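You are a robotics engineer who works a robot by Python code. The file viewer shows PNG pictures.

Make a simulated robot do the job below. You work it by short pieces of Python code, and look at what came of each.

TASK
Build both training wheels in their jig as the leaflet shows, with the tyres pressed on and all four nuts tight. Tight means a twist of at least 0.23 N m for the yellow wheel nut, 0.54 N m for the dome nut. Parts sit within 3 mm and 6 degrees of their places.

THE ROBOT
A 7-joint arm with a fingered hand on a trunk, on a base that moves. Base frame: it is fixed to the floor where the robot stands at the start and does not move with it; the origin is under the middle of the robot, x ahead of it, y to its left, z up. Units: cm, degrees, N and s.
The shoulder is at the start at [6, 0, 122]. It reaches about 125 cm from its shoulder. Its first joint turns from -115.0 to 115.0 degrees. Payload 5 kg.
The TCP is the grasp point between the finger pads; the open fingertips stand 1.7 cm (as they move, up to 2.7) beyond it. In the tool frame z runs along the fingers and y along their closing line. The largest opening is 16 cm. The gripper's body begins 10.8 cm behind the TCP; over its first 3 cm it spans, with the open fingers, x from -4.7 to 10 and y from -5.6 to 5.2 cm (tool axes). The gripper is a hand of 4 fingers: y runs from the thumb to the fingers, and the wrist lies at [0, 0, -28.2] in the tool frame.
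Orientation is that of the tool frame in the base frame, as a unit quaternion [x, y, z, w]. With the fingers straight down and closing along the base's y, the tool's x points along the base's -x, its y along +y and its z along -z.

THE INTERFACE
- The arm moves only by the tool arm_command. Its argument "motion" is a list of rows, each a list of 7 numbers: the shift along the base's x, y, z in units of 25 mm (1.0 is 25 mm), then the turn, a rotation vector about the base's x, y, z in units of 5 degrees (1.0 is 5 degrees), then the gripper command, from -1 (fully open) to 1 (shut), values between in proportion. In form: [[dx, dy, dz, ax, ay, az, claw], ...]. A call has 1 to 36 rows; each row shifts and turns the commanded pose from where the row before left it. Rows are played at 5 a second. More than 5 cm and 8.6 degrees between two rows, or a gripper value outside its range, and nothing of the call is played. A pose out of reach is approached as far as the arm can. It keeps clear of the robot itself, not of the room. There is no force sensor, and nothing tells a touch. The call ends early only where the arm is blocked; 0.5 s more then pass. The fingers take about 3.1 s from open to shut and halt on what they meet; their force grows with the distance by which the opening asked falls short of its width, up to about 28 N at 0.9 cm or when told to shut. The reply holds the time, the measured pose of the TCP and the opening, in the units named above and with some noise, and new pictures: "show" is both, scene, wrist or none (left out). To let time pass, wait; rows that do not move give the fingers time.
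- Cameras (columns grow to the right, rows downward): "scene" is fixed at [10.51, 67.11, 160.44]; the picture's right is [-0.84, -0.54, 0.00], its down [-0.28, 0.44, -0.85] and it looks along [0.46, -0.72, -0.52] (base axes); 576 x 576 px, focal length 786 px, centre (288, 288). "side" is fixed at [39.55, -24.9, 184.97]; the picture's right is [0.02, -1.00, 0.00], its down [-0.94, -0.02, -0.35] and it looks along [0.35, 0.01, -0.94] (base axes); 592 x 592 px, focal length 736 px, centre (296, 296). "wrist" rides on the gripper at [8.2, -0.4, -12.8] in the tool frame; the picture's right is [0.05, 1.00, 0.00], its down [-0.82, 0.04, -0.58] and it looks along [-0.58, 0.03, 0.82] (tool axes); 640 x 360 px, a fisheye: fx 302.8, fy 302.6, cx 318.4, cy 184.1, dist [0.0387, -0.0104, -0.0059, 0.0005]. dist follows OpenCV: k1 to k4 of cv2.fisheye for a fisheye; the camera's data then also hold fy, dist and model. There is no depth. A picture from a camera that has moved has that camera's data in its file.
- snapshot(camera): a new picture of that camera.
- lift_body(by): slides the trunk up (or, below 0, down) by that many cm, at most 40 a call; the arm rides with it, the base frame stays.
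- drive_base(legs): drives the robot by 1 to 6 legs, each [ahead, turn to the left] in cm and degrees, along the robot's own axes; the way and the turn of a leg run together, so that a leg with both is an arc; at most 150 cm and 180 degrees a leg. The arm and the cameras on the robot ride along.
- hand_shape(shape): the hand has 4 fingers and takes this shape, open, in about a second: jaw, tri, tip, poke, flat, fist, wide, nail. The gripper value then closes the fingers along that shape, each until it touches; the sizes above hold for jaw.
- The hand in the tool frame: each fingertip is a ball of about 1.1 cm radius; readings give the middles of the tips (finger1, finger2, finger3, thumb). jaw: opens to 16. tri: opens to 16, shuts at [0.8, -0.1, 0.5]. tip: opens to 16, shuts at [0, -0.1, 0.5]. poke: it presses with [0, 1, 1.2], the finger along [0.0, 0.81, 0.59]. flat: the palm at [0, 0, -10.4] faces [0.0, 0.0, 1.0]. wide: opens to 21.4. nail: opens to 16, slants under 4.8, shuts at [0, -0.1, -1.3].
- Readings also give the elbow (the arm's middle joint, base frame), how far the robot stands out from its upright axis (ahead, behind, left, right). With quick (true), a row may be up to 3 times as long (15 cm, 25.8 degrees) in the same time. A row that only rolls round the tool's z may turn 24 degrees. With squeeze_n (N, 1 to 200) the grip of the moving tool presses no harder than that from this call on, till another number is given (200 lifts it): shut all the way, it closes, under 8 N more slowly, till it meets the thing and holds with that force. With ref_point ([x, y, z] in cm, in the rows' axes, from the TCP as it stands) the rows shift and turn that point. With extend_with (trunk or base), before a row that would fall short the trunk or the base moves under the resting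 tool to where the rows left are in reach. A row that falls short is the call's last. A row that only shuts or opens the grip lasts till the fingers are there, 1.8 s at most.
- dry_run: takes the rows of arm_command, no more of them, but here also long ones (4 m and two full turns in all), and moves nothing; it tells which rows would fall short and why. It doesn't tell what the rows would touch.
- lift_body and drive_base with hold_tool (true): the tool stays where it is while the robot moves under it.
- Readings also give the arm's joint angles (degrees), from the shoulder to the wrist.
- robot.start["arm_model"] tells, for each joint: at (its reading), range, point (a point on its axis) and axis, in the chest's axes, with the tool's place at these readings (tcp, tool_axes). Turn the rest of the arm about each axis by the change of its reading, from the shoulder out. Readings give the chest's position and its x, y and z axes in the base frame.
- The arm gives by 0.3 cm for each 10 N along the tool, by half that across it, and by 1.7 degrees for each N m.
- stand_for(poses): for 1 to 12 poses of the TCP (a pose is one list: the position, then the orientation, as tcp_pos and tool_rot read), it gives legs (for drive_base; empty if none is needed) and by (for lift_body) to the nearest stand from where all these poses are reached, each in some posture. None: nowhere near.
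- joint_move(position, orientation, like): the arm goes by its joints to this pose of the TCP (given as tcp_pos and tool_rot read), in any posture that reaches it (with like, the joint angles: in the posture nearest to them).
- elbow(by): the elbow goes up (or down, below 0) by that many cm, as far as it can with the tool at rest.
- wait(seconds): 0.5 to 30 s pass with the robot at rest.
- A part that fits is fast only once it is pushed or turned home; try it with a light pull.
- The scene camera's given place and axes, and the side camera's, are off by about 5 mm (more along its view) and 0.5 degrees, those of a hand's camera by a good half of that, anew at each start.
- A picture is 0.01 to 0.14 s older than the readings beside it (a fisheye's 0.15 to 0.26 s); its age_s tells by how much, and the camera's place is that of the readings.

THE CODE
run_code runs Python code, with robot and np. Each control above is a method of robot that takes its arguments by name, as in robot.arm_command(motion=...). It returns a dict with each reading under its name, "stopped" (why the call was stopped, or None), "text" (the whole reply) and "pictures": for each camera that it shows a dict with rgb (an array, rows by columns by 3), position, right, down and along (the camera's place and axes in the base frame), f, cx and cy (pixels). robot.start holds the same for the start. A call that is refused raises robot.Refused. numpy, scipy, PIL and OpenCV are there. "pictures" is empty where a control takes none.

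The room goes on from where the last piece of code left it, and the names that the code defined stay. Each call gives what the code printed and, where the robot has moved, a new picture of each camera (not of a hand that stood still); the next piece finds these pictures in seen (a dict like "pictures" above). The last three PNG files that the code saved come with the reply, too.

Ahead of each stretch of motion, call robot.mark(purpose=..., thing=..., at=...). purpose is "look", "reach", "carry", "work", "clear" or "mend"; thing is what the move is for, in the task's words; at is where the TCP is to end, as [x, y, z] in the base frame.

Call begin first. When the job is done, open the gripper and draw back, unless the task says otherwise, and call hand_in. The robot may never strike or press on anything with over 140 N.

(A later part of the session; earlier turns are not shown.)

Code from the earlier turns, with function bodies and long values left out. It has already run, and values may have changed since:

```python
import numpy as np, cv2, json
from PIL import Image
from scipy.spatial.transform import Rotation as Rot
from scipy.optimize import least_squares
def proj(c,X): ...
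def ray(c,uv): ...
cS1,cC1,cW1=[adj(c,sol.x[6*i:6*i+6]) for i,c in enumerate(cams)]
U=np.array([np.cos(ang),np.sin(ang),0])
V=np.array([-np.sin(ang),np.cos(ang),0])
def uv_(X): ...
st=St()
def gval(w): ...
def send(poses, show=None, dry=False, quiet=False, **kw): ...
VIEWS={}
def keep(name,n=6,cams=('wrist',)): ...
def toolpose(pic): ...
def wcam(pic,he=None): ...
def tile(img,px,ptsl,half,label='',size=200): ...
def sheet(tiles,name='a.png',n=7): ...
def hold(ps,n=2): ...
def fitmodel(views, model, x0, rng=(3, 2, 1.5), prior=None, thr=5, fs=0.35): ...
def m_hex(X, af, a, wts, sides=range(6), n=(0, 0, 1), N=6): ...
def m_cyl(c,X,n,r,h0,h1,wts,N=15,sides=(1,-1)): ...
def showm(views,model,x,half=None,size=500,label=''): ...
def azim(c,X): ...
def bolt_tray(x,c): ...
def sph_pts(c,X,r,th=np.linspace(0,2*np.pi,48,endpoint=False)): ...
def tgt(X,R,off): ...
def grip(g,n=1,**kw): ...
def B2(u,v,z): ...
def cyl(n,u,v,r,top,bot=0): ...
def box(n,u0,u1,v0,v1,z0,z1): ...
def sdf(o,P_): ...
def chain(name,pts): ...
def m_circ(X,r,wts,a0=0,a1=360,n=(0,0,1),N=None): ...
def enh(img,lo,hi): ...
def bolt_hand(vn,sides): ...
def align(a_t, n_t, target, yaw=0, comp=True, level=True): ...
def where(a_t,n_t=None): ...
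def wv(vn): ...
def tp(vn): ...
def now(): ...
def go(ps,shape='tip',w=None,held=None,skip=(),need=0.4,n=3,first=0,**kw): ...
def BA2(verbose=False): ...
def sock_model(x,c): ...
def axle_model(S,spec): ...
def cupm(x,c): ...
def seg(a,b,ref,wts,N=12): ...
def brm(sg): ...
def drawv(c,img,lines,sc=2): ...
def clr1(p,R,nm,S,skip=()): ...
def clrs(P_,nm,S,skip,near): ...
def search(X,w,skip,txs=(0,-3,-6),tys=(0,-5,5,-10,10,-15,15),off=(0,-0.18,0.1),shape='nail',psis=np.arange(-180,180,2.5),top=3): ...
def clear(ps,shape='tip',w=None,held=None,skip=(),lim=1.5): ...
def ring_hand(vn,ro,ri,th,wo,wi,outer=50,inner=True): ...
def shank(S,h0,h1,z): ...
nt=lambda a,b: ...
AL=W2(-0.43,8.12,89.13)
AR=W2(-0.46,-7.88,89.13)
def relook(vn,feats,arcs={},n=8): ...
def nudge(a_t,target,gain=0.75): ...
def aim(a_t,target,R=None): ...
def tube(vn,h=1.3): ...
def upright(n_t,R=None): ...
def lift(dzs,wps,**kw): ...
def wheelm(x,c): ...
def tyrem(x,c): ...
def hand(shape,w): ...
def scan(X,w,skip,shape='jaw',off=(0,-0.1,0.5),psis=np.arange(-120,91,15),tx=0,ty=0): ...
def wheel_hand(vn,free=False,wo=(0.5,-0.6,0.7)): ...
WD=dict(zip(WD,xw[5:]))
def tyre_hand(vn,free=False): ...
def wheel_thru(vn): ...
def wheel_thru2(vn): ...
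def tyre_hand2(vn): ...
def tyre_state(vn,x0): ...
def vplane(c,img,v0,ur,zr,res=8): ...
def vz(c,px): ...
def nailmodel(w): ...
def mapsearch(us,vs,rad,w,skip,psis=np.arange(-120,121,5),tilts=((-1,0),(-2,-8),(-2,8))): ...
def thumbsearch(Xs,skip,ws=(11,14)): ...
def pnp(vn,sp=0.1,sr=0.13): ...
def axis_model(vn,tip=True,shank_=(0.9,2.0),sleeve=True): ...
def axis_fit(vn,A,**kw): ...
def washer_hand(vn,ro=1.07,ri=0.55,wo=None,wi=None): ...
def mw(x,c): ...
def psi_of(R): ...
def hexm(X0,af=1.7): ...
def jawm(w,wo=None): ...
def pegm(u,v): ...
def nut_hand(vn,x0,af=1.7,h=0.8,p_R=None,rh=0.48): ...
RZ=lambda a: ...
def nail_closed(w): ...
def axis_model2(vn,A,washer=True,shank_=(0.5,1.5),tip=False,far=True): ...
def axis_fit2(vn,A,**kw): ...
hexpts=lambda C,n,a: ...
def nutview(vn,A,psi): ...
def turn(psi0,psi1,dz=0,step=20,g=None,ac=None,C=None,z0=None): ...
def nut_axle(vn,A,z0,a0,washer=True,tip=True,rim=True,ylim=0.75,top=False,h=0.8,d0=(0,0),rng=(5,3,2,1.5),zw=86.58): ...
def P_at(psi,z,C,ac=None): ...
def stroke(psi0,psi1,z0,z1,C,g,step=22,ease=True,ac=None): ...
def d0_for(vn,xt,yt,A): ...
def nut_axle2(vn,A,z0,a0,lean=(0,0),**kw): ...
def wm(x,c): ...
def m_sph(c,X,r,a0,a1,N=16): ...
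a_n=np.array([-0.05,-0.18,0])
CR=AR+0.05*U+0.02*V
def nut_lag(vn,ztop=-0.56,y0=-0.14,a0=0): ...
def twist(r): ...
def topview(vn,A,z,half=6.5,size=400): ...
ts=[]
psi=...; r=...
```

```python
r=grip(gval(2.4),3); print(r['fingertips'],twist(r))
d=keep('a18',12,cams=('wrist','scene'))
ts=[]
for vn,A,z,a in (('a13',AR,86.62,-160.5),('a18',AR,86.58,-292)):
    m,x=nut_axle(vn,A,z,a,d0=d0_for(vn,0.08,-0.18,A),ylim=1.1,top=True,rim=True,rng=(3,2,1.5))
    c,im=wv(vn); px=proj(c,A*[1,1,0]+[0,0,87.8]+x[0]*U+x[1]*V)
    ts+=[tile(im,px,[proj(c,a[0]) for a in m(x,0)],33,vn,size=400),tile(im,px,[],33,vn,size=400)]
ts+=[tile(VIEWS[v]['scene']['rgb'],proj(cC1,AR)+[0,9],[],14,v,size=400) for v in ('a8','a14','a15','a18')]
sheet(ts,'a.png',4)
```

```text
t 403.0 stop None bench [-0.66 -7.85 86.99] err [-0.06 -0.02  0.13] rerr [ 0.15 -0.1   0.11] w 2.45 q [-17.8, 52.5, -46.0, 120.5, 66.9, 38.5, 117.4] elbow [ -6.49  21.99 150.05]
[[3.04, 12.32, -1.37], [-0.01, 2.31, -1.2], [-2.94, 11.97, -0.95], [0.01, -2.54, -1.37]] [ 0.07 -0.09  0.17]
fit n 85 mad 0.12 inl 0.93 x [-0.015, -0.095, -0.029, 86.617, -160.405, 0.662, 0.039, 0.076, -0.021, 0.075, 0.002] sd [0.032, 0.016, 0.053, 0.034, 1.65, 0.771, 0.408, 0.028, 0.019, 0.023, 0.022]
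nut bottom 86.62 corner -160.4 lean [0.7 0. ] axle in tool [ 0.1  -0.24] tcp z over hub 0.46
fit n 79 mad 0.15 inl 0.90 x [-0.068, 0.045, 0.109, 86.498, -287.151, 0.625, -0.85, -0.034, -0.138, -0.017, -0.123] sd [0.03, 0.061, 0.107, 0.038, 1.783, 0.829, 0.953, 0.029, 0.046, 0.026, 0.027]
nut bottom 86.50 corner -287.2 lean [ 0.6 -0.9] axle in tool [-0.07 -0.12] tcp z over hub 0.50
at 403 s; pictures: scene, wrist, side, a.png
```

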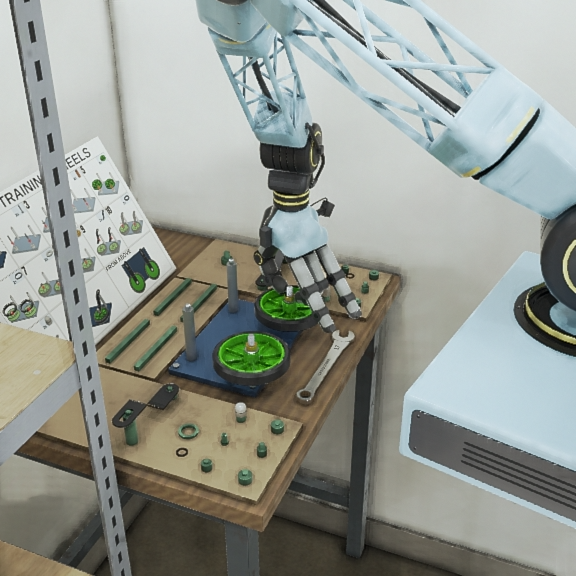

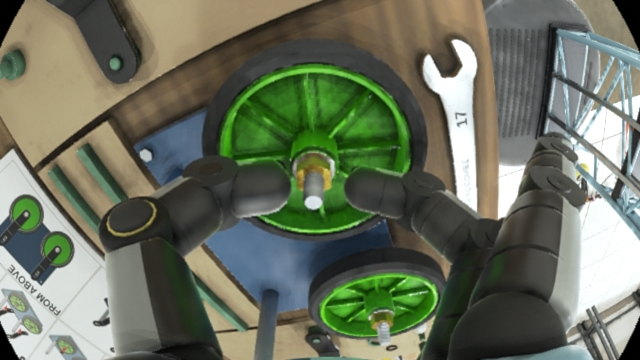

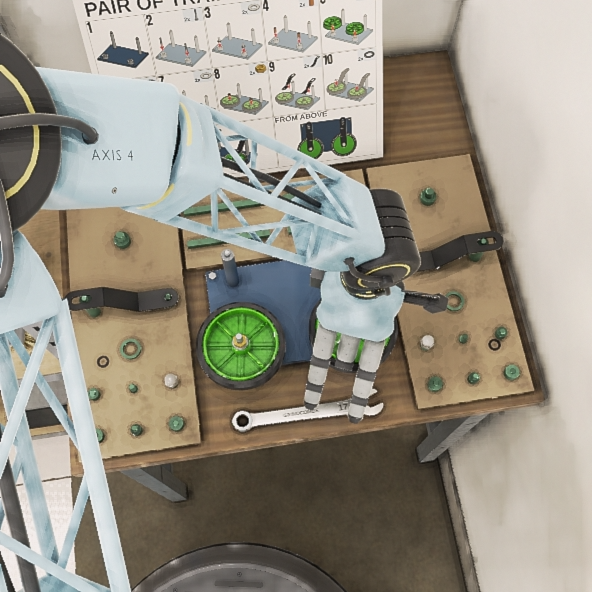

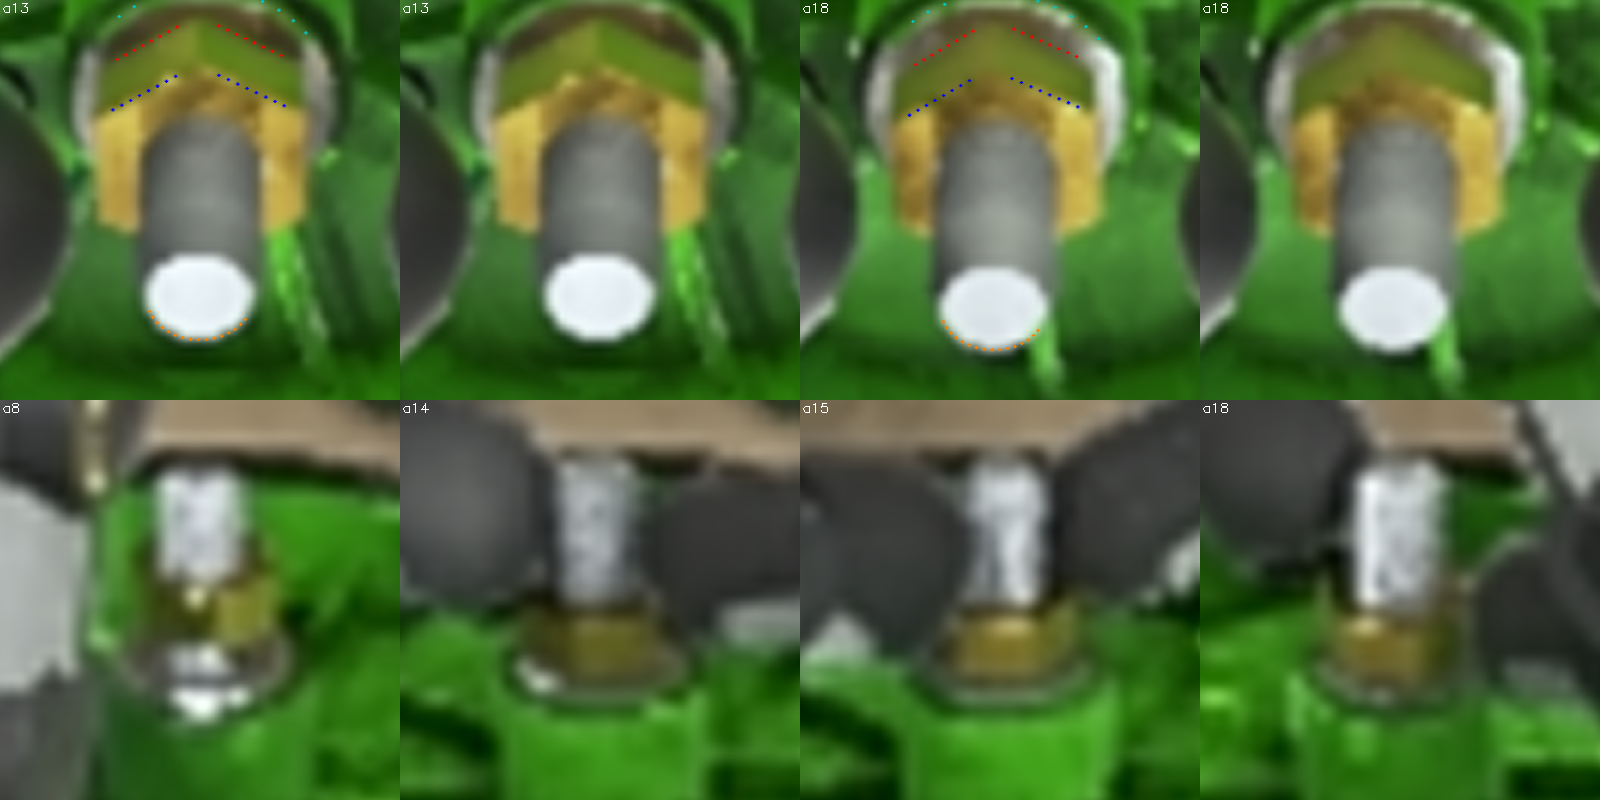

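```python
def dpose(va,vb,show=False):
    A_,B_=VIEWS[va]['wrist'],VIEWS[vb]['wrist']; c=wcam(A_)
    ga=cv2.cvtColor(A_['rgb'],cv2.COLOR_RGB2GRAY); gb=cv2.cvtColor(B_['rgb'],cv2.COLOR_RGB2GRAY)
    nrm=lambda g:np.clip(128+60*(g-cv2.GaussianBlur(g,(0,0),8))/(8+np.sqrt(cv2.GaussianBlur((g-cv2.GaussianBlur(g,(0,0),8))**2,(0,0),8))),0,255).astype(np.uint8)
    ga,gb=nrm(ga.astype(np.float32)),nrm(gb.astype(np.float32))
    mask=np.full(ga.shape,255,np.uint8); mask[150:,90:232]=0; mask[145:240,180:470]=0; mask[170:,400:600]=0; mask[100:,465:612]=0; mask[:,:45]=0; mask[:,600:]=0
    pts=cv2.goodFeaturesToTrack(ga,500,0.02,5,mask=mask).reshape(-1,2)
    q,ok,_=cv2.calcOpticalFlowPyrLK(ga,gb,pts,None,winSize=(15,15),maxLevel=2,criteria=(3,50,0.001)); b,ok2,_=cv2.calcOpticalFlowPyrLK(gb,ga,q,None,winSize=(15,15),maxLevel=2,criteria=(3,50,0.001))
    k=(ok.ravel()>0)&(ok2.ravel()>0)&(np.linalg.norm(b-pts,axis=1)<0.15); pts,q=pts[k].astype(float),q[k].astype(float)
    X=[];keep_=[]
    for i,px in enumerate(pts):
        dv=ray(c,px); dv=dv/np.linalg.norm(dv)
        if dv[2]<-0.15:
            Y=c['pos']+dv*(81.2-c['pos'][2])/dv[2]; s=uv_(Y); Yw=uv_(c['pos']+dv*(85.5-c['pos'][2])/dv[2])
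            if min(np.hypot(Yw[0]+0.45,Yw[1]-8.12),np.hypot(Yw[0]+0.45,Yw[1]+7.88))<7.0: continue
            if s[0]>-15.5 and abs(s[1])<33 and s[0]<40: X.append(Y); keep_.append(i); continue
            if s[1]<-33: continue
        X.append(c['pos']+dv*110); keep_.append(i)
    X=np.array(X); pts,q=pts[keep_],q[keep_]; p,R=toolpose(A_)
    def f(x):
        dR=Rot.from_rotvec(x[3:],degrees=True); c2=dict(c,pos=p+x[:3]+dR.apply(c['pos']-p),R=dR.as_matrix()@c['R']); return (proj(c2,X)-q).ravel()
    s=least_squares(f,np.zeros(6),loss='cauchy',f_scale=0.2); res=np.linalg.norm(s.fun.reshape(-1,2),axis=1)
    sd=np.sqrt(np.diag(np.linalg.inv(s.jac.T@s.jac)))*0.2
    print(va,'->',vb,'n',len(X),'med %.2f'%np.median(res),'shift',np.round(s.x[:3],3).tolist(),'turn',np.round(s.x[3:],3).tolist(),'sd z %.3f'%sd[5],'=> %.2f Nm'%(-s.x[5]/1.7))
    if show:
        im=cv2.resize(A_['rgb'],None,fx=2,fy=2)
        for a,e in zip(pts,res): cv2.circle(im,(int(a[0]*2),int(a[1]*2)),3,(255,0,0) if e>0.4 else (0,0,255),-1)
        Image.fromarray(im).save('b.png')
    return s.x
dpose('a17_5','a18',True); dpose('a15','a16'); dpose('z5','z6');
```

```text
a17_5 -> a18 n 172 med 0.24 shift [0.086, 0.02, -0.195] turn [0.042, -0.272, -0.113] sd z 0.008 => 0.07 Nm
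a15 -> a16 n 307 med 0.25 shift [-0.002, 0.014, 0.032] turn [0.028, -0.056, 0.138] sd z 0.005 => -0.08 Nm
z5 -> z6 n 190 med 0.46 shift [-0.009, -0.148, -0.583] turn [-0.036, -0.014, 0.454] sd z 0.009 => -0.27 Nm
at 403 s; pictures: b.png
```

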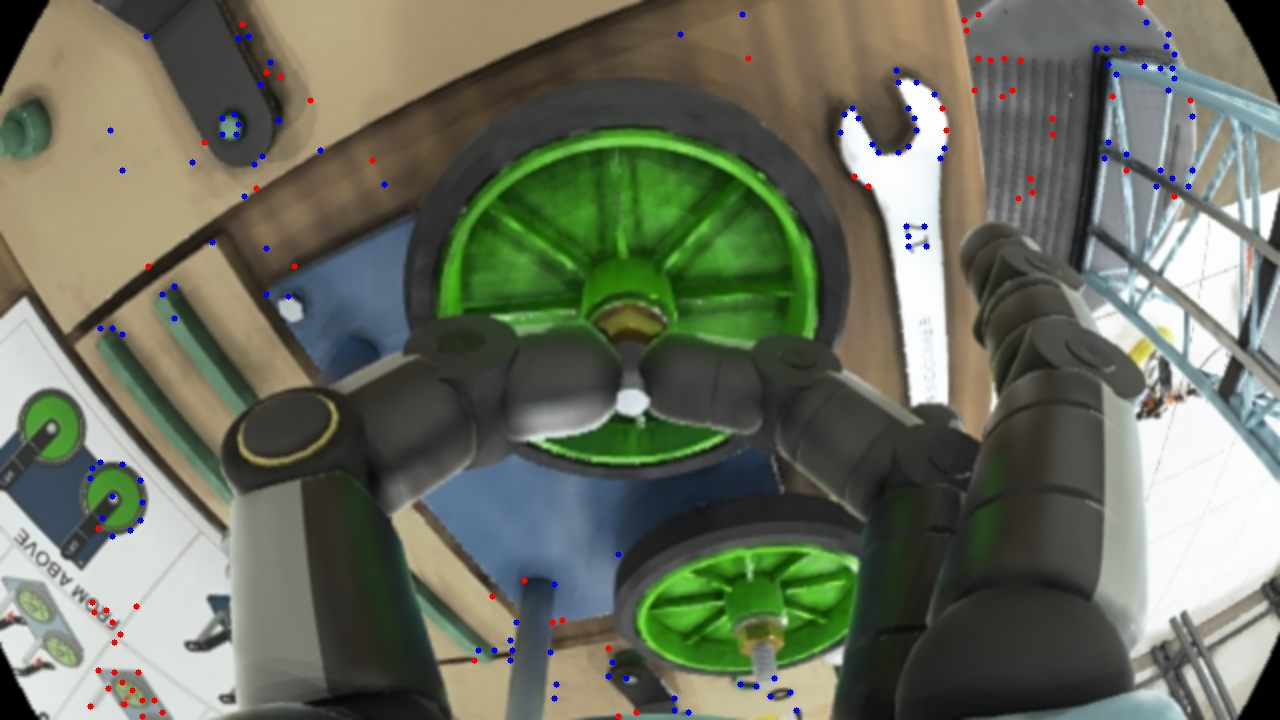

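```python
gn=gval(2.4); zn=86.58
ps=stroke(-294,-167,86.86,86.7,CR,gn,step=22,ac=a_n)+[P_at(-167,zn,CR,a_n)+(gn,)]
r=send(ps,quiet=True,squeeze_n=20)
r=grip(1.0,4); print(r['fingertips'],twist(r)); keep('a19',6); ts=[nut_lag('a19',-0.7)[1]]
psi=-167
for k in range(3):
    ps=stroke(psi,psi-12,zn,zn,CR,1.0,step=6,ease=False,ac=a_n); psi-=12
    r=send(hold(ps,2),show='wrist'); tw=twist(r); print(psi,r['fingertips'],tw)
    vn='a20_%d'%k; keep(vn,6); x,t=nut_lag(vn,-0.7); ts.append(t)
    if abs(x[2])>4 or tw[2]>0.7 or abs(x[0]-0.1)>0.2: break
sheet(ts,'a.png',4)
```

```text
t 406.8 stop None bench [-0.4  -8.01 86.49] err [-0.08  0.   -0.09] rerr [ 0.21 -0.11  0.24] w 1.12 q [3.0, 42.8, -19.9, 120.0, 37.0, 23.1, 13.6] elbow [-12.2    9.28 155.77]
[[2.92, 11.74, -0.73], [-0.01, 1.34, -1.31], [-3.04, 11.52, -0.65], [0.01, -1.99, -1.4]] [ 0.27 -0.18  0.14]
fit n 36 mad 0.18 inl 0.92 x [0.034, -0.152, -2.08] sd [0.006, 0.011, 1.673]
t 407.8 stop None bench [-0.5  -8.08 86.56] err [-0.13 -0.06 -0.02] rerr [-0.    0.25  0.25] w 1.12 q [0.4, 43.5, -23.0, 119.9, 40.4, 24.5, 22.8] elbow [-11.64  10.78 155.51]
-179 [[2.94, 11.52, -0.72], [-0.01, 1.36, -1.3], [-3.04, 11.52, -0.65], [-0.01, -1.86, -1.38]] [0.1  0.12 0.44]
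fit n 36 mad 0.17 inl 0.97 x [0.084, -0.163, 1.951] sd [0.006, 0.01, 1.543]
t 408.7 stop None bench [-0.39 -8.02 86.55] err [-0.    0.03 -0.03] rerr [-0.29  0.08  0.17] w 1.11 q [-2.2, 44.2, -26.0, 120.1, 44.9, 25.3, 31.2] elbow [-10.85  12.15 154.92]
-191 [[2.94, 11.52, -0.72], [-0.01, 1.43, -1.19], [-3.04, 11.52, -0.65], [-0.01, -1.86, -1.38]] [-0.34  0.    0.15]
fit n 35 mad 0.20 inl 0.91 x [0.094, -0.157, 1.082] sd [0.006, 0.012, 1.739]
t 409.6 stop None bench [-0.52 -7.98 86.71] err [-0.09  0.05  0.13] rerr [-0.21  0.03  0.19] w 1.11 q [-4.3, 45.0, -28.6, 120.1, 48.2, 26.6, 40.5] elbow [-10.39  13.2  154.48]
-203 [[2.94, 11.52, -0.72], [0.02, 1.36, -1.21], [-3.04, 11.52, -0.65], [-0.01, -1.86, -1.38]] [-0.23  0.03  0.09]
fit n 33 mad 0.16 inl 0.91 x [0.087, -0.158, 2.002] sd [0.006, 0.011, 1.621]
at 410 s; pictures: scene, wrist, side, a.png
```

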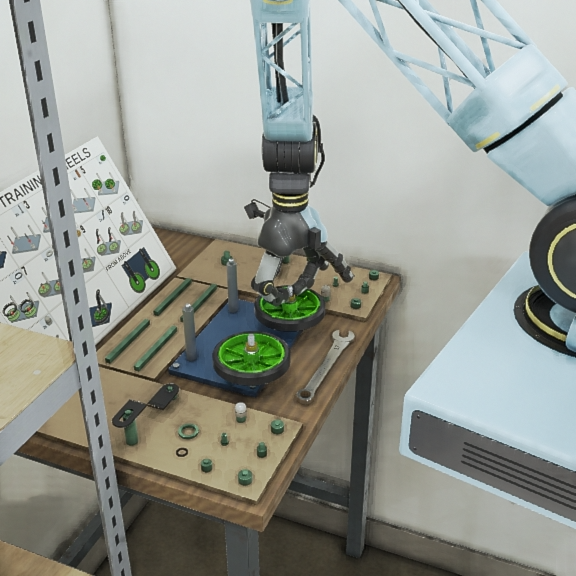

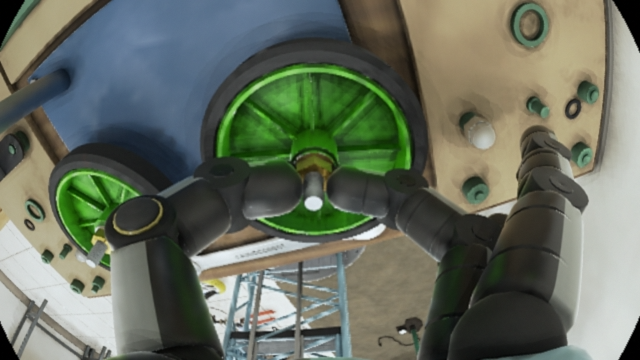

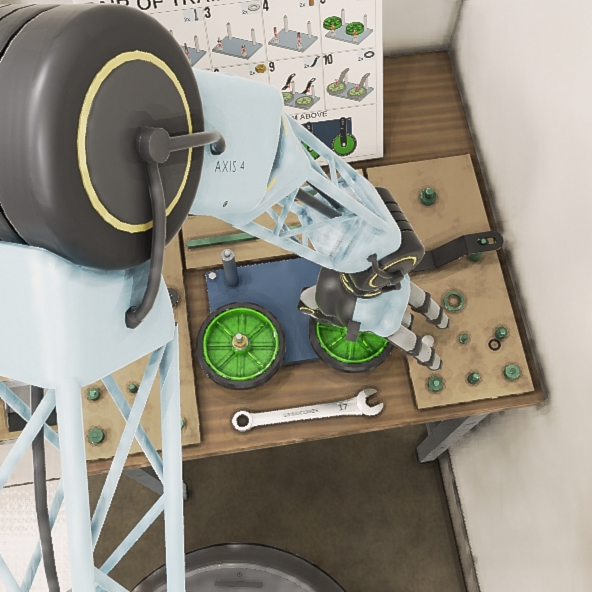

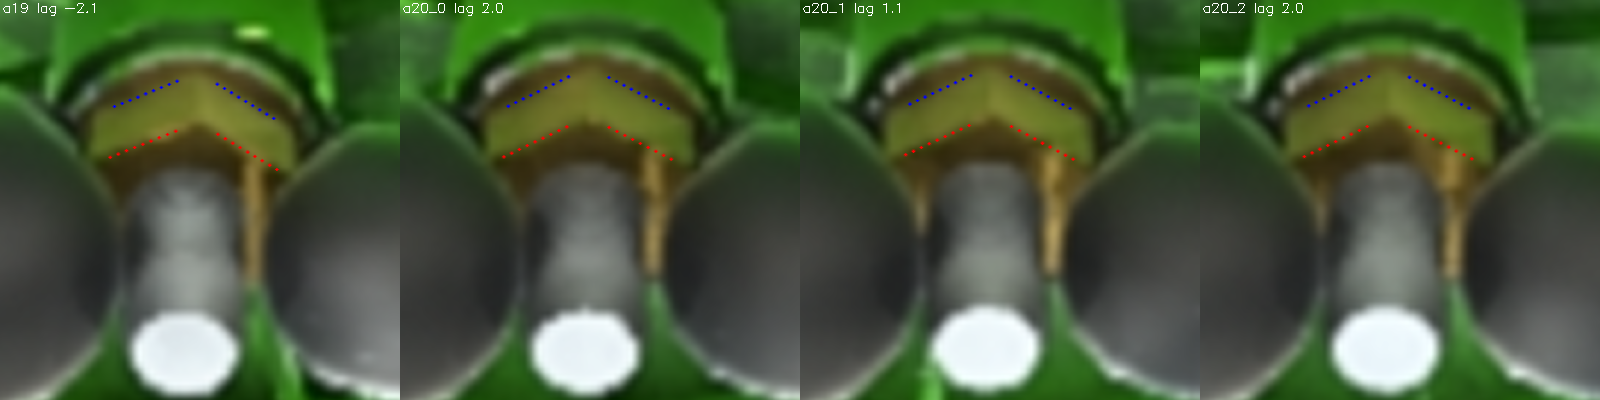

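```python
ts=[]
for k in range(3,10):
    ps=stroke(psi,psi-15,zn,zn,CR,1.0,step=7.5,ease=False,ac=a_n); psi-=15
    r=send(hold(ps,1),show='wrist'); tw=twist(r); print(psi,r['fingertips'],tw)
    vn='a20_%d'%k; keep(vn,6); x,t=nut_lag(vn,-0.7); ts.append(t)
    if abs(x[2])>4.5 or tw[2]>0.7 or abs(x[0]-0.1)>0.2: break
sheet(ts,'a.png',4)
sheet([topview(v,AR,85.2) for v in ('a18','a19','a20_2',vn)],'b.png',4)
```

```text
t 410.4 stop None bench [-0.54 -7.94 86.71] err [-0.08  0.08  0.13] rerr [-0.19 -0.06  0.18] w 1.1 q [-6.7, 46.0, -31.6, 120.2, 52.0, 28.4, 52.3] elbow [ -9.69  14.57 154.  ]
-218 [[2.94, 11.52, -0.72], [0.02, 1.36, -1.21], [-3.04, 11.52, -0.65], [-0.01, -1.86, -1.38]] [-0.11  0.03  0.28]
fit n 35 mad 0.17 inl 0.83 x [0.091, -0.172, 0.954] sd [0.007, 0.011, 1.618]
t 411.1 stop None bench [-0.55 -7.95 86.56] err [-0.04  0.05 -0.02] rerr [-0.08 -0.07  0.2 ] w 1.1 q [-9.4, 47.4, -35.1, 120.2, 56.2, 30.5, 64.0] elbow [ -8.68  16.   153.21]
-233 [[2.94, 11.52, -0.72], [0.02, 1.36, -1.21], [-3.04, 11.52, -0.65], [-0.01, -1.86, -1.38]] [-0.06  0.15  0.23]
fit n 34 mad 0.19 inl 0.91 x [0.086, -0.175, 2.122] sd [0.007, 0.011, 1.645]
t 411.8 stop None bench [-0.59 -7.83 86.67] err [-0.06  0.14  0.09] rerr [0.15 0.02 0.24] w 1.1 q [-11.6, 48.6, -37.8, 120.2, 59.3, 32.4, 76.7] elbow [ -8.01  17.88 152.33]
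-248 [[2.94, 11.52, -0.72], [0.02, 1.36, -1.21], [-3.04, 11.52, -0.65], [-0.01, -1.86, -1.38]] [0.06 0.1  0.05]
fit n 36 mad 0.20 inl 0.97 x [0.074, -0.168, 2.389] sd [0.007, 0.012, 1.86]
t 412.5 stop None bench [-0.55 -7.81 86.65] err [0.01 0.12 0.07] rerr [ 0.17 -0.07  0.12] w 1.1 q [-13.6, 49.8, -40.4, 120.3, 62.0, 34.2, 89.8] elbow [ -7.7   19.   151.94]
-263 [[2.94, 11.52, -0.72], [0.02, 1.36, -1.21], [-3.04, 11.52, -0.65], [-0.01, -1.86, -1.38]] [0.23 0.12 0.13]
fit n 34 mad 0.16 inl 0.94 x [0.079, -0.178, 0.282] sd [0.007, 0.012, 1.656]
t 413.2 stop None bench [-0.37 -7.83 86.69] err [0.21 0.09 0.11] rerr [ 0.17 -0.17  0.16] w 1.09 q [-16.0, 51.3, -43.6, 120.4, 65.0, 36.6, 102.8] elbow [ -6.75  20.52 150.72]
-278 [[2.94, 11.52, -0.72], [0.01, 1.44, -1.22], [-3.04, 11.52, -0.65], [-0.01, -1.86, -1.38]] [ 0.08 -0.08  0.  ]
fit n 36 mad 0.19 inl 0.92 x [0.074, -0.161, 1.599] sd [0.007, 0.011, 1.976]
t 414.3 stop None bench [-0.43 -7.85 86.92] err [0.17 0.01 0.34] rerr [0.21 0.1  0.21] w 0.76 q [-17.9, 52.6, -46.1, 120.3, 66.5, 38.6, 116.9] elbow [ -6.44  21.69 149.81]
-293 [[2.99, 12.45, -1.4], [-0.03, 1.41, -1.09], [-2.93, 12.33, -1.41], [0.03, -1.73, -1.31]] [-0.07  0.09  0.06]
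fit n 36 mad 0.24 inl 0.86 x [0.105, -0.157, 2.771] sd [0.007, 0.012, 1.793]
t 415.4 stop None bench [-0.59 -7.76 86.89] err [-0.01  0.02  0.31] rerr [ 0.09 -0.19  0.22] w 0.59 q [-19.3, 53.6, -47.9, 120.5, 68.6, 39.9, 130.2] elbow [ -5.92  22.91 149.18]
-308 [[3.01, 11.8, -0.87], [-0.03, 1.41, -1.09], [-3.06, 11.78, -0.89], [0.01, -1.89, -1.25]] [ 0.   -0.    0.31]
fit n 36 mad 0.17 inl 0.94 x [0.16, -0.183, 2.072] sd [0.006, 0.011, 1.462]
at 415 s; pictures: scene, wrist, side, a.png, b.png
```

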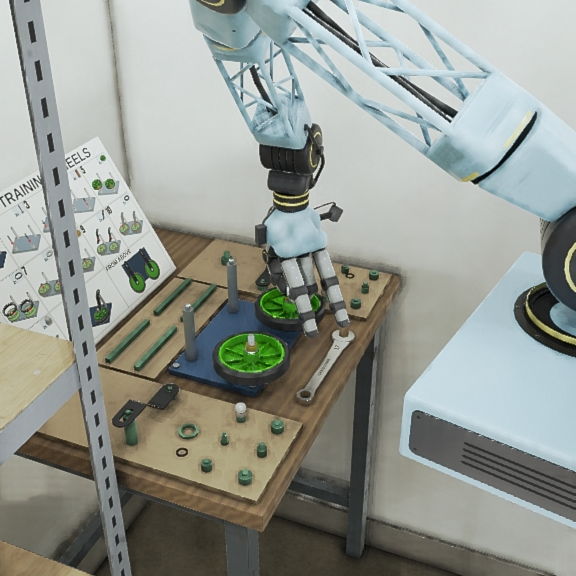

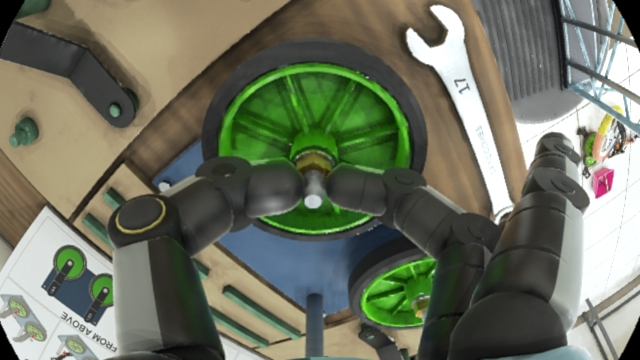

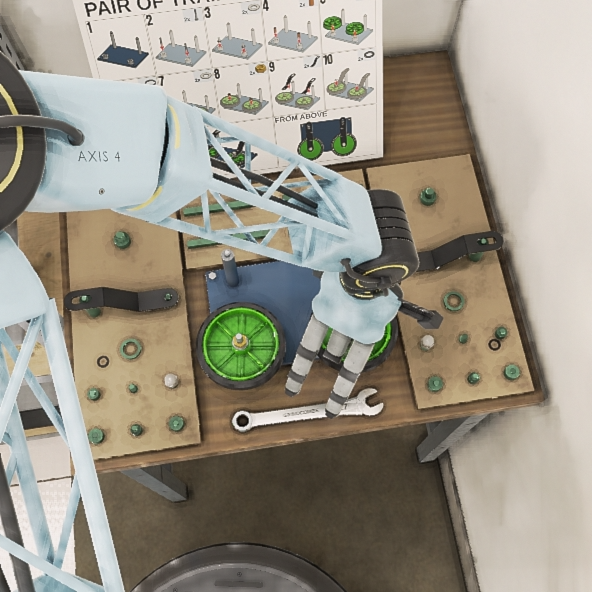

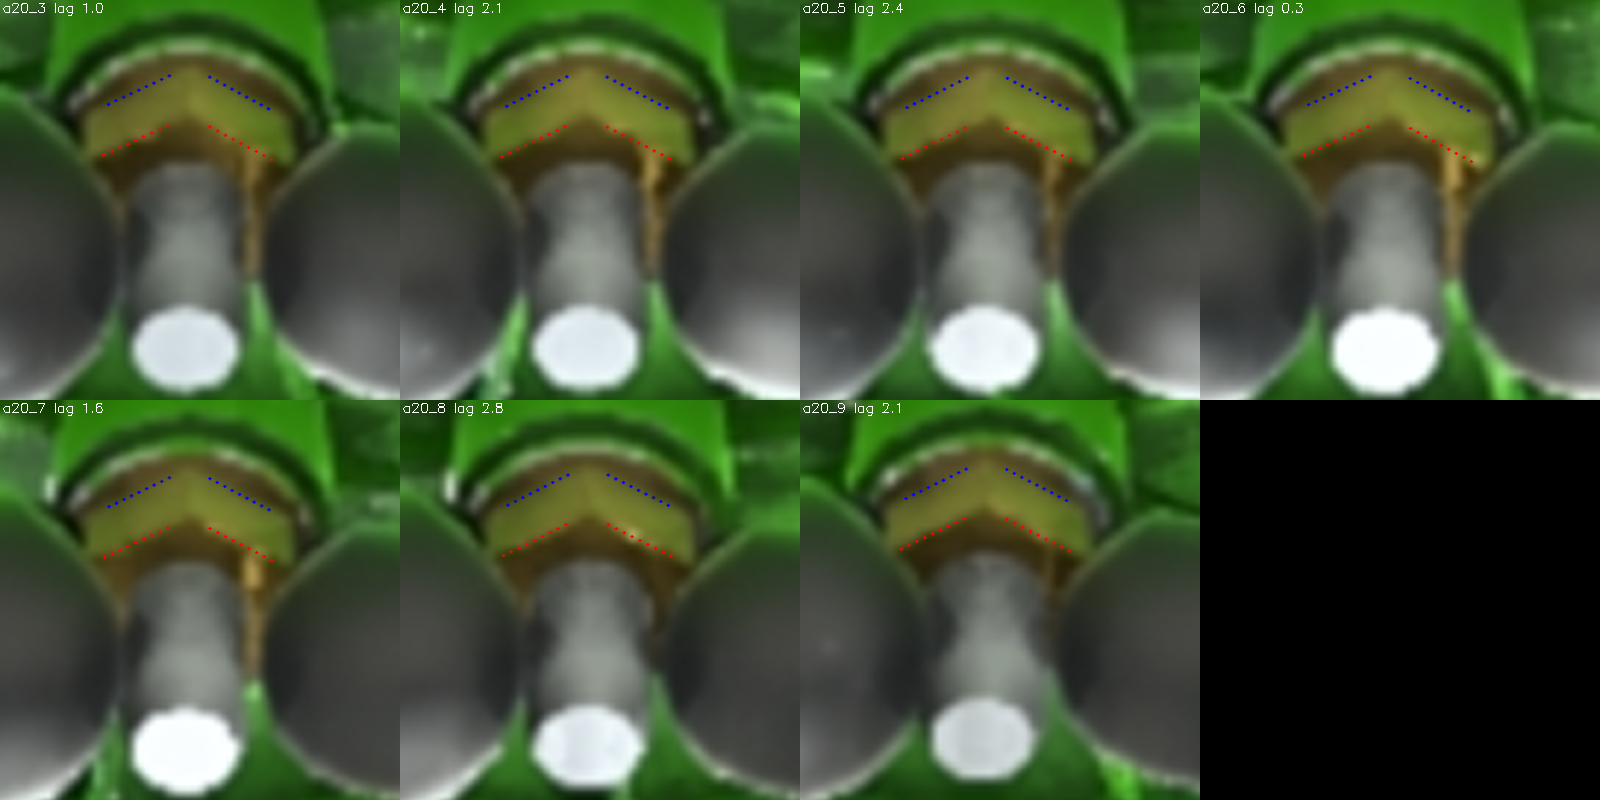

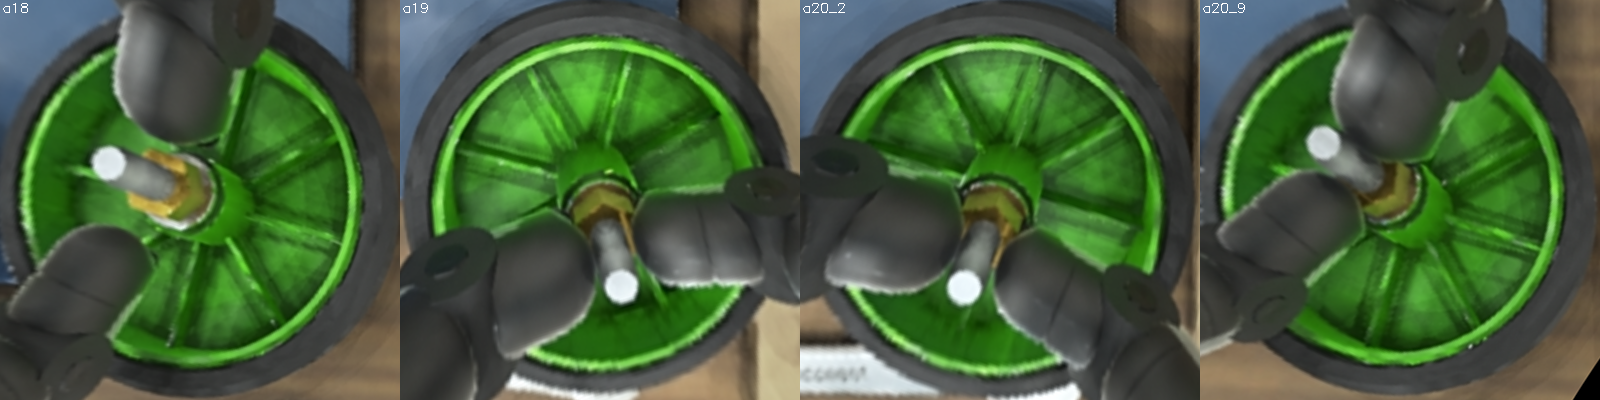

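```python
r=grip(gval(2.6),3); print(r['fingertips'],twist(r))
d=keep('a21',16,cams=('wrist','scene'))
dpose('a20_9','a21')
def stack_fit(vn,A,a0,zn0=86.58,zt0=89.13,nut=True,far=False):
    p,R=toolpose(VIEWS[vn]['wrist']); c0=wcam(VIEWS[vn]['wrist']); im=VIEWS[vn]['wrist']['rgb']; az=azim(c0,A); n=np.array([0,0,1.])
    zc=0.5*(p[2]+VIEWS[vn]['cmd'][2]); d0=d0_for(vn,0.05,-0.12,A)
    ang=[((a0+60*i+30-az+180)%360-180) for i in range(6)]; near=[i for i in range(6) if abs(ang[i])<75]; side=[i for i in range(6) if 70<abs(ang[i])<110]
    def m(x,c):
        C=A*[1,1,0]+x[0]*U+x[1]*V+[0,0,x[2]]; o=[]
        o.append(m_circ(C+n*x[3],0.39,(-1,0,-1),0,360,n,N=24))
        o.append(m_circ(C+n*x[4]+n*0.8,0.485,None,az-50,az+50,n,N=10))
        o.append(m_hex(C+n*x[4],1.7,x[5],None,near,n,N=8)); o.append(m_hex(C+n*(x[4]+0.8),1.7,x[5],None,near,n,N=8))
        o.append(m_circ(C+x[6]*U+x[7]*V+n*(86.38-WD['dt']),WD['ri'],(0,1,0),az-80,az+80,n,N=28))
        o.append(m_circ(C+x[6]*U+x[7]*V+n*(86.38-WD['dt']),WD['rt']+0.06,(0,-1,0),az+160,az+200,n,N=12))
        return o
    x=fitmodel([(c0,im)],m,[d0[0],d0[1],p[2]-zc,zt0,zn0,a0,0,0],prior=[.25,.25,.08,.3,.3,10,.03,.03],rng=(4,2.5,1.5),thr=4)
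    print(vn,'tip %.2f nut bottom %.2f tip-nut %.2f corner %.0f'%(x[3],x[4],x[3]-x[4],x[5]))
    px=proj(c0,A*[1,1,0]+[0,0,87.8]+x[0]*U+x[1]*V)
    return tile(im,px,[proj(c0,a[0]) for a in m(x,c0)],36,vn,size=400)
ts=[stack_fit(*a) for a in (('a8',AR,-178,87.02),('a12',AR,-102,86.68),('a13',AR,-160,86.65),('a18',AR,-287),('a21',AR,-306),('z1',AL,-43,87.0),('z6',AL,-102,86.62))]
sheet(ts,'a.png',4)
sheet([tile(VIEWS[v]['scene']['rgb'],proj(cC1,AR)+[0,9],[],14,v,size=400) for v in ('z10','a8','a18','a21')],'b.png',4)
```

```text
t 416.9 stop None bench [-0.62 -7.78 86.57] err [-0.04  0.   -0.01] rerr [-0.05 -0.2   0.34] w 2.49 q [-19.1, 53.8, -47.7, 120.5, 68.8, 39.8, 130.1] elbow [ -5.89  22.68 149.05]
[[3.02, 12.48, -1.52], [-0.02, 2.3, -1.23], [-2.99, 12.33, -1.41], [-0.05, -2.63, -1.4]] [ 0.   -0.    0.31]
a20_9 -> a21 n 185 med 0.34 shift [0.009, 0.0, -0.275] turn [-0.026, 0.089, 0.044] sd z 0.008 => -0.03 Nm
fit n 101 mad 0.16 inl 0.95 x [0.109, 0.145, 0.042, 89.183, 87.096, -177.553, -0.002, -0.018] sd [0.038, 0.008, 0.022, 0.058, 0.072, 1.635, 0.037, 0.011]
a8 tip 89.18 nut bottom 87.10 tip-nut 2.09 corner -178
fit n 111 mad 0.20 inl 0.86 x [0.179, 0.083, 0.021, 89.121, 86.617, -102.315, 0.014, 0.038] sd [0.031, 0.049, 0.021, 0.078, 0.105, 2.197, 0.031, 0.049]
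a12 tip 89.12 nut bottom 86.62 tip-nut 2.50 corner -102
fit n 102 mad 0.17 inl 0.95 x [-0.012, -0.102, -0.054, 89.112, 86.607, -160.922, 0.072, -0.013] sd [0.074, 0.024, 0.016, 0.099, 0.134, 2.069, 0.074, 0.024]
a13 tip 89.11 nut bottom 86.61 tip-nut 2.50 corner -161
fit n 97 mad 0.18 inl 0.88 x [-0.085, -0.088, 0.118, 89.245, 86.705, -287.051, -0.017, -0.014] sd [0.018, 0.041, 0.019, 0.058, 0.077, 2.012, 0.02, 0.041]
a18 tip 89.25 nut bottom 86.70 tip-nut 2.54 corner -287
fit n 92 mad 0.10 inl 0.89 x [-0.062, -0.011, -0.017, 89.2, 86.565, -305.423, -0.042, -0.053] sd [0.048, 0.064, 0.016, 0.098, 0.134, 2.502, 0.049, 0.065]
a21 tip 89.20 nut bottom 86.56 tip-nut 2.63 corner -305
fit n 102 mad 0.17 inl 0.86 x [0.031, -0.026, 0.032, 89.086, 86.899, -43.493, -0.061, 0.016] sd [0.044, 0.041, 0.02, 0.085, 0.111, 1.844, 0.044, 0.041]
z1 tip 89.09 nut bottom 86.90 tip-nut 2.19 corner -43
fit n 110 mad 0.19 inl 0.88 x [0.001, 0.034, -0.002, 89.073, 86.548, -102.481, 0.094, 0.13] sd [0.044, 0.058, 0.02, 0.103, 0.139, 1.734, 0.045, 0.058]
z6 tip 89.07 nut bottom 86.55 tip-nut 2.53 corner -102
at 417 s; pictures: scene, wrist, side, a.png, b.png
```

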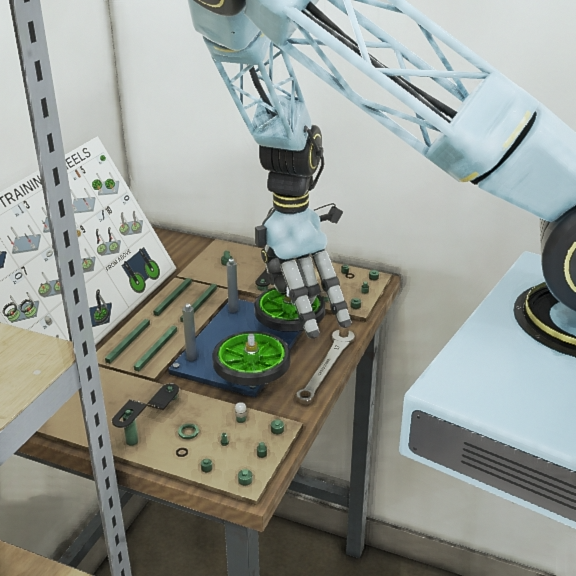

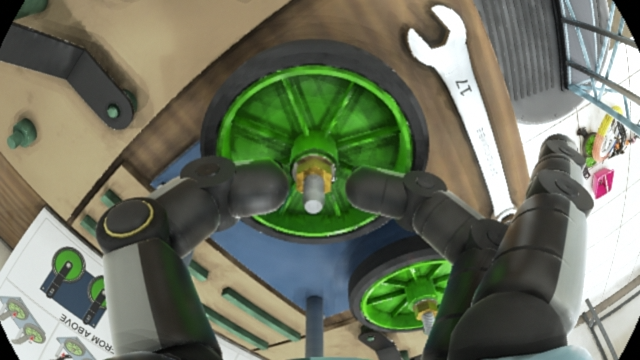

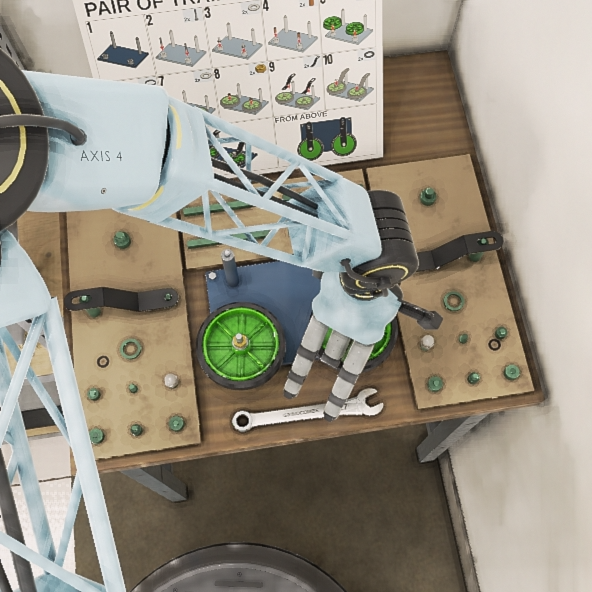

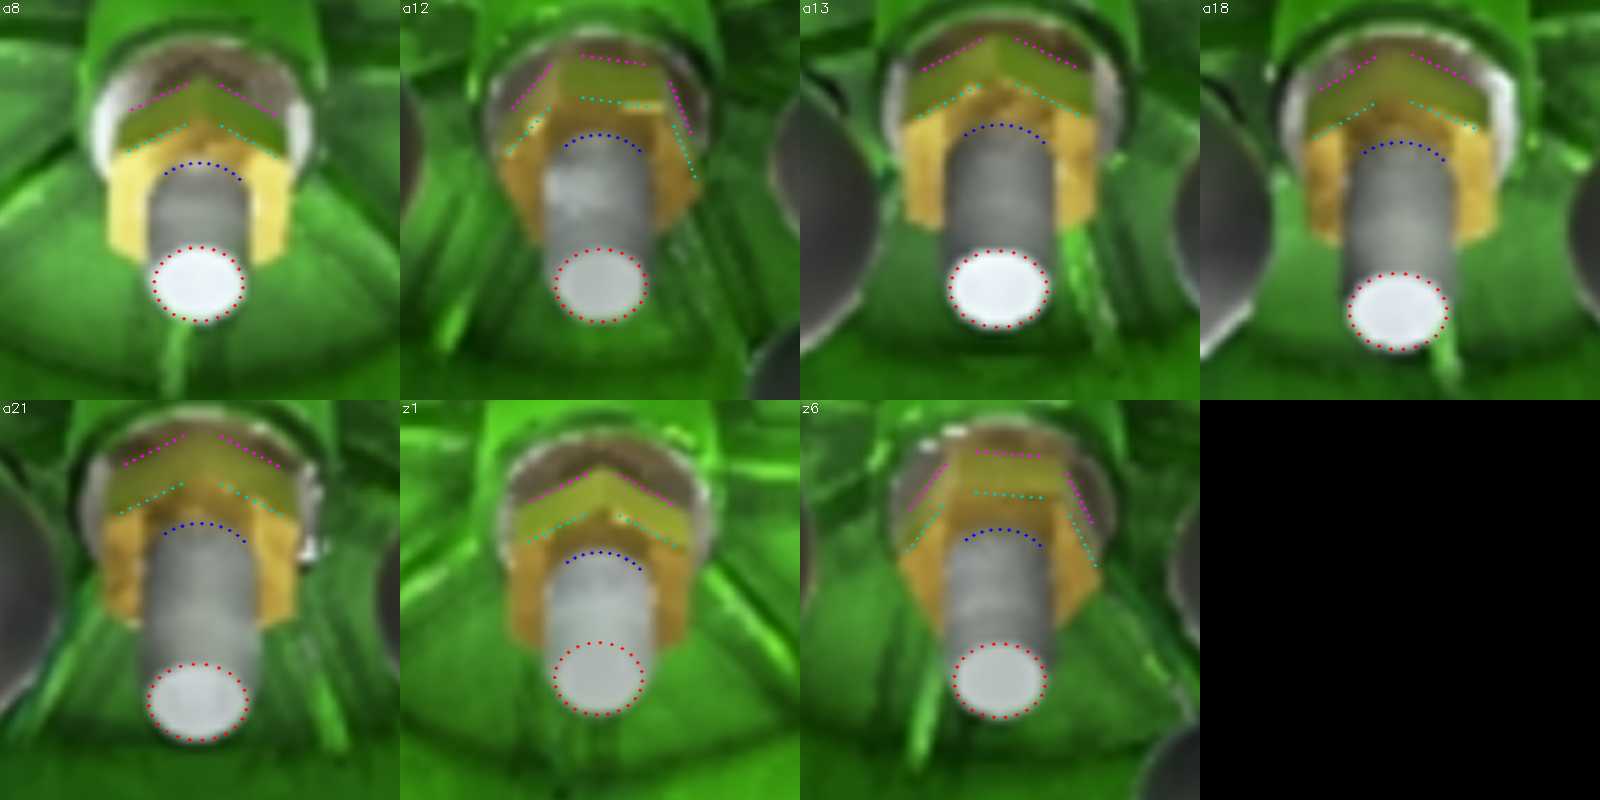

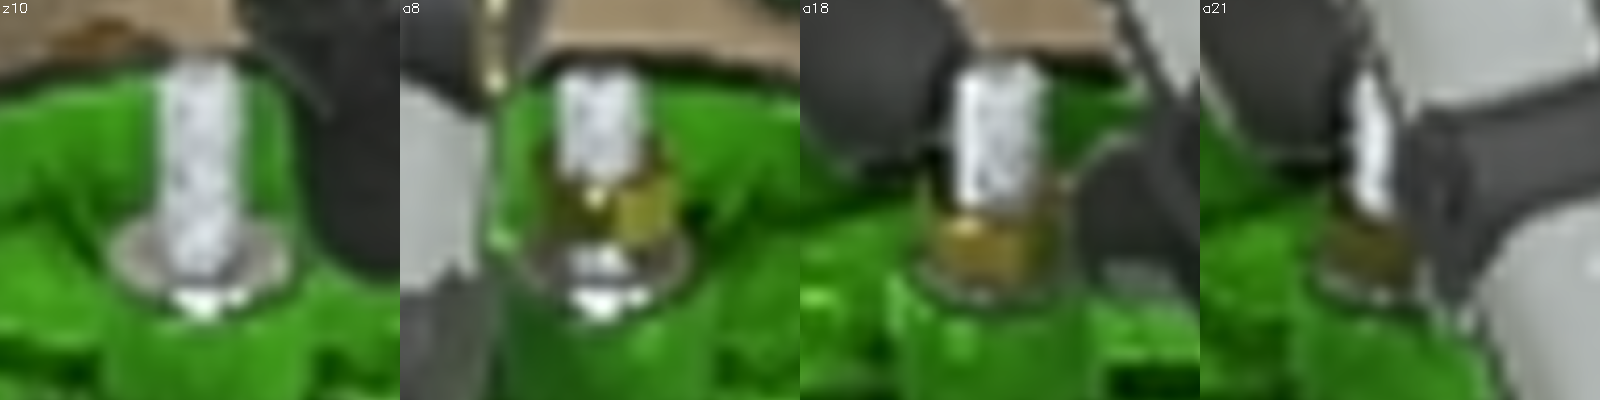

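```python
gn=gval(2.4); zn=86.6
ps=stroke(-308,-126,86.6,86.7,CR,gn,step=22,ac=a_n)+[P_at(-126,zn,CR,a_n)+(gn,)]
print(min(clr1(p,R,*hand('nail',2.4),('axleR','hubR','nutR','asmR'))[0] for p,R,_ in ps))
r=send(ps,quiet=True,squeeze_n=18)
r=grip(1.0,3); print(r['fingertips'],twist(r)); keep('a22',6); ts=[nut_lag('a22',-0.7)[1]]
psi=-126
for k in range(9):
    ps=stroke(psi,psi-20,zn,zn,CR,1.0,step=10,ease=False,ac=a_n); psi-=20
    r=send(hold(ps,1),show='wrist'); tw=twist(r); print(psi,r['fingertips'],tw)
    vn='a23_%d'%k; keep(vn,6); x,t=nut_lag(vn,-0.7); ts.append(t)
    if abs(x[2])>4.5 or tw[2]>0.6 or abs(x[0]-0.1)>0.2: break
sheet(ts,'a.png',5)
```

```text
(1.2, 'postR', 'idle')
t 421.2 stop None bench [-0.2  -8.07 86.83] err [ 0.05 -0.14  0.23] rerr [-0.19 -0.05  0.09] w 0.74 q [9.4, 41.5, -11.9, 119.9, 22.5, 20.6, -14.2] elbow [-13.98   6.45 156.72]
[[2.98, 11.99, -1.15], [-0.02, 1.36, -1.13], [-2.97, 11.86, -0.97], [-0.01, -1.94, -1.3]] [-0.16  0.04  0.06]
fit n 18 mad 0.15 inl 1.00 x [0.091, -0.12, 2.881] sd [0.094, 0.184, 1.843]
t 422.2 stop None bench [-0.33 -8.18 86.8 ] err [-0.03 -0.21  0.2 ] rerr [-0.1  -0.    0.41] w 0.64 q [5.7, 42.1, -16.3, 119.9, 30.4, 21.8, -1.5] elbow [-13.28   8.26 156.31]
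-146 [[3.06, 9.91, 0.44], [-0.02, 1.36, -1.13], [-2.99, 9.69, 0.32], [-0.01, -1.94, -1.3]] [-0.11 -0.04  0.2 ]
fit n 23 mad 0.25 inl 0.78 x [0.079, -0.041, -1.737] sd [0.014, 0.024, 2.61]
t 423.1 stop None bench [-0.44 -8.21 86.63] err [-0.09 -0.2   0.03] rerr [ 0.01 -0.16  0.46] w 0.63 q [2.5, 42.9, -20.4, 119.9, 37.2, 23.2, 12.4] elbow [-12.77   9.59 155.93]
-166 [[2.98, 9.45, 0.55], [-0.02, 1.36, -1.13], [-2.94, 9.39, 0.45], [-0.01, -1.94, -1.3]] [-0.07 -0.25  0.43]
fit n 18 mad 0.12 inl 1.00 x [0.124, -0.104, 1.346] sd [0.107, 0.194, 2.127]
t 423.9 stop None bench [-0.44 -8.12 86.83] err [-0.05 -0.08  0.23] rerr [-0.09 -0.37  0.39] w 0.63 q [-1.5, 44.0, -25.4, 120.1, 45.0, 25.1, 25.7] elbow [-11.25  11.8  155.42]
-186 [[3.01, 9.48, 0.4], [-0.02, 1.36, -1.13], [-2.94, 9.39, 0.45], [-0.01, -1.94, -1.3]] [-0.1  -0.35  0.2 ]
fit n 36 mad 0.18 inl 1.00 x [0.202, -0.256, 2.378] sd [0.006, 0.011, 2.003]
t 424.7 stop None bench [-0.6  -8.13 86.85] err [-0.14 -0.11  0.25] rerr [-0.28 -0.44  0.33] w 0.62 q [-5.1, 45.2, -29.7, 120.4, 50.5, 26.9, 41.1] elbow [-10.06  13.54 154.56]
-206 [[3.01, 9.48, 0.4], [-0.02, 1.36, -1.13], [-2.99, 9.42, 0.5], [-0.01, -1.94, -1.3]] [-0.29 -0.42  0.43]
fit n 36 mad 0.17 inl 0.97 x [0.195, -0.255, 3.632] sd [0.006, 0.01, 1.583]
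t 425.4 stop None bench [-0.57 -7.97 86.71] err [-0.07  0.04  0.11] rerr [ 0.1  -0.17  0.47] w 0.62 q [-8.3, 46.8, -33.9, 120.3, 55.0, 29.8, 57.4] elbow [ -9.32  15.64 153.62]
-226 [[3.01, 9.48, 0.4], [-0.02, 1.36, -1.13], [-2.99, 9.42, 0.5], [-0.01, -1.94, -1.3]] [ 0.04 -0.25  0.55]
fit n 36 mad 0.19 inl 0.94 x [0.199, -0.253, 6.189] sd [0.007, 0.011, 1.683]
at 425 s; pictures: scene, wrist, side, a.png
```

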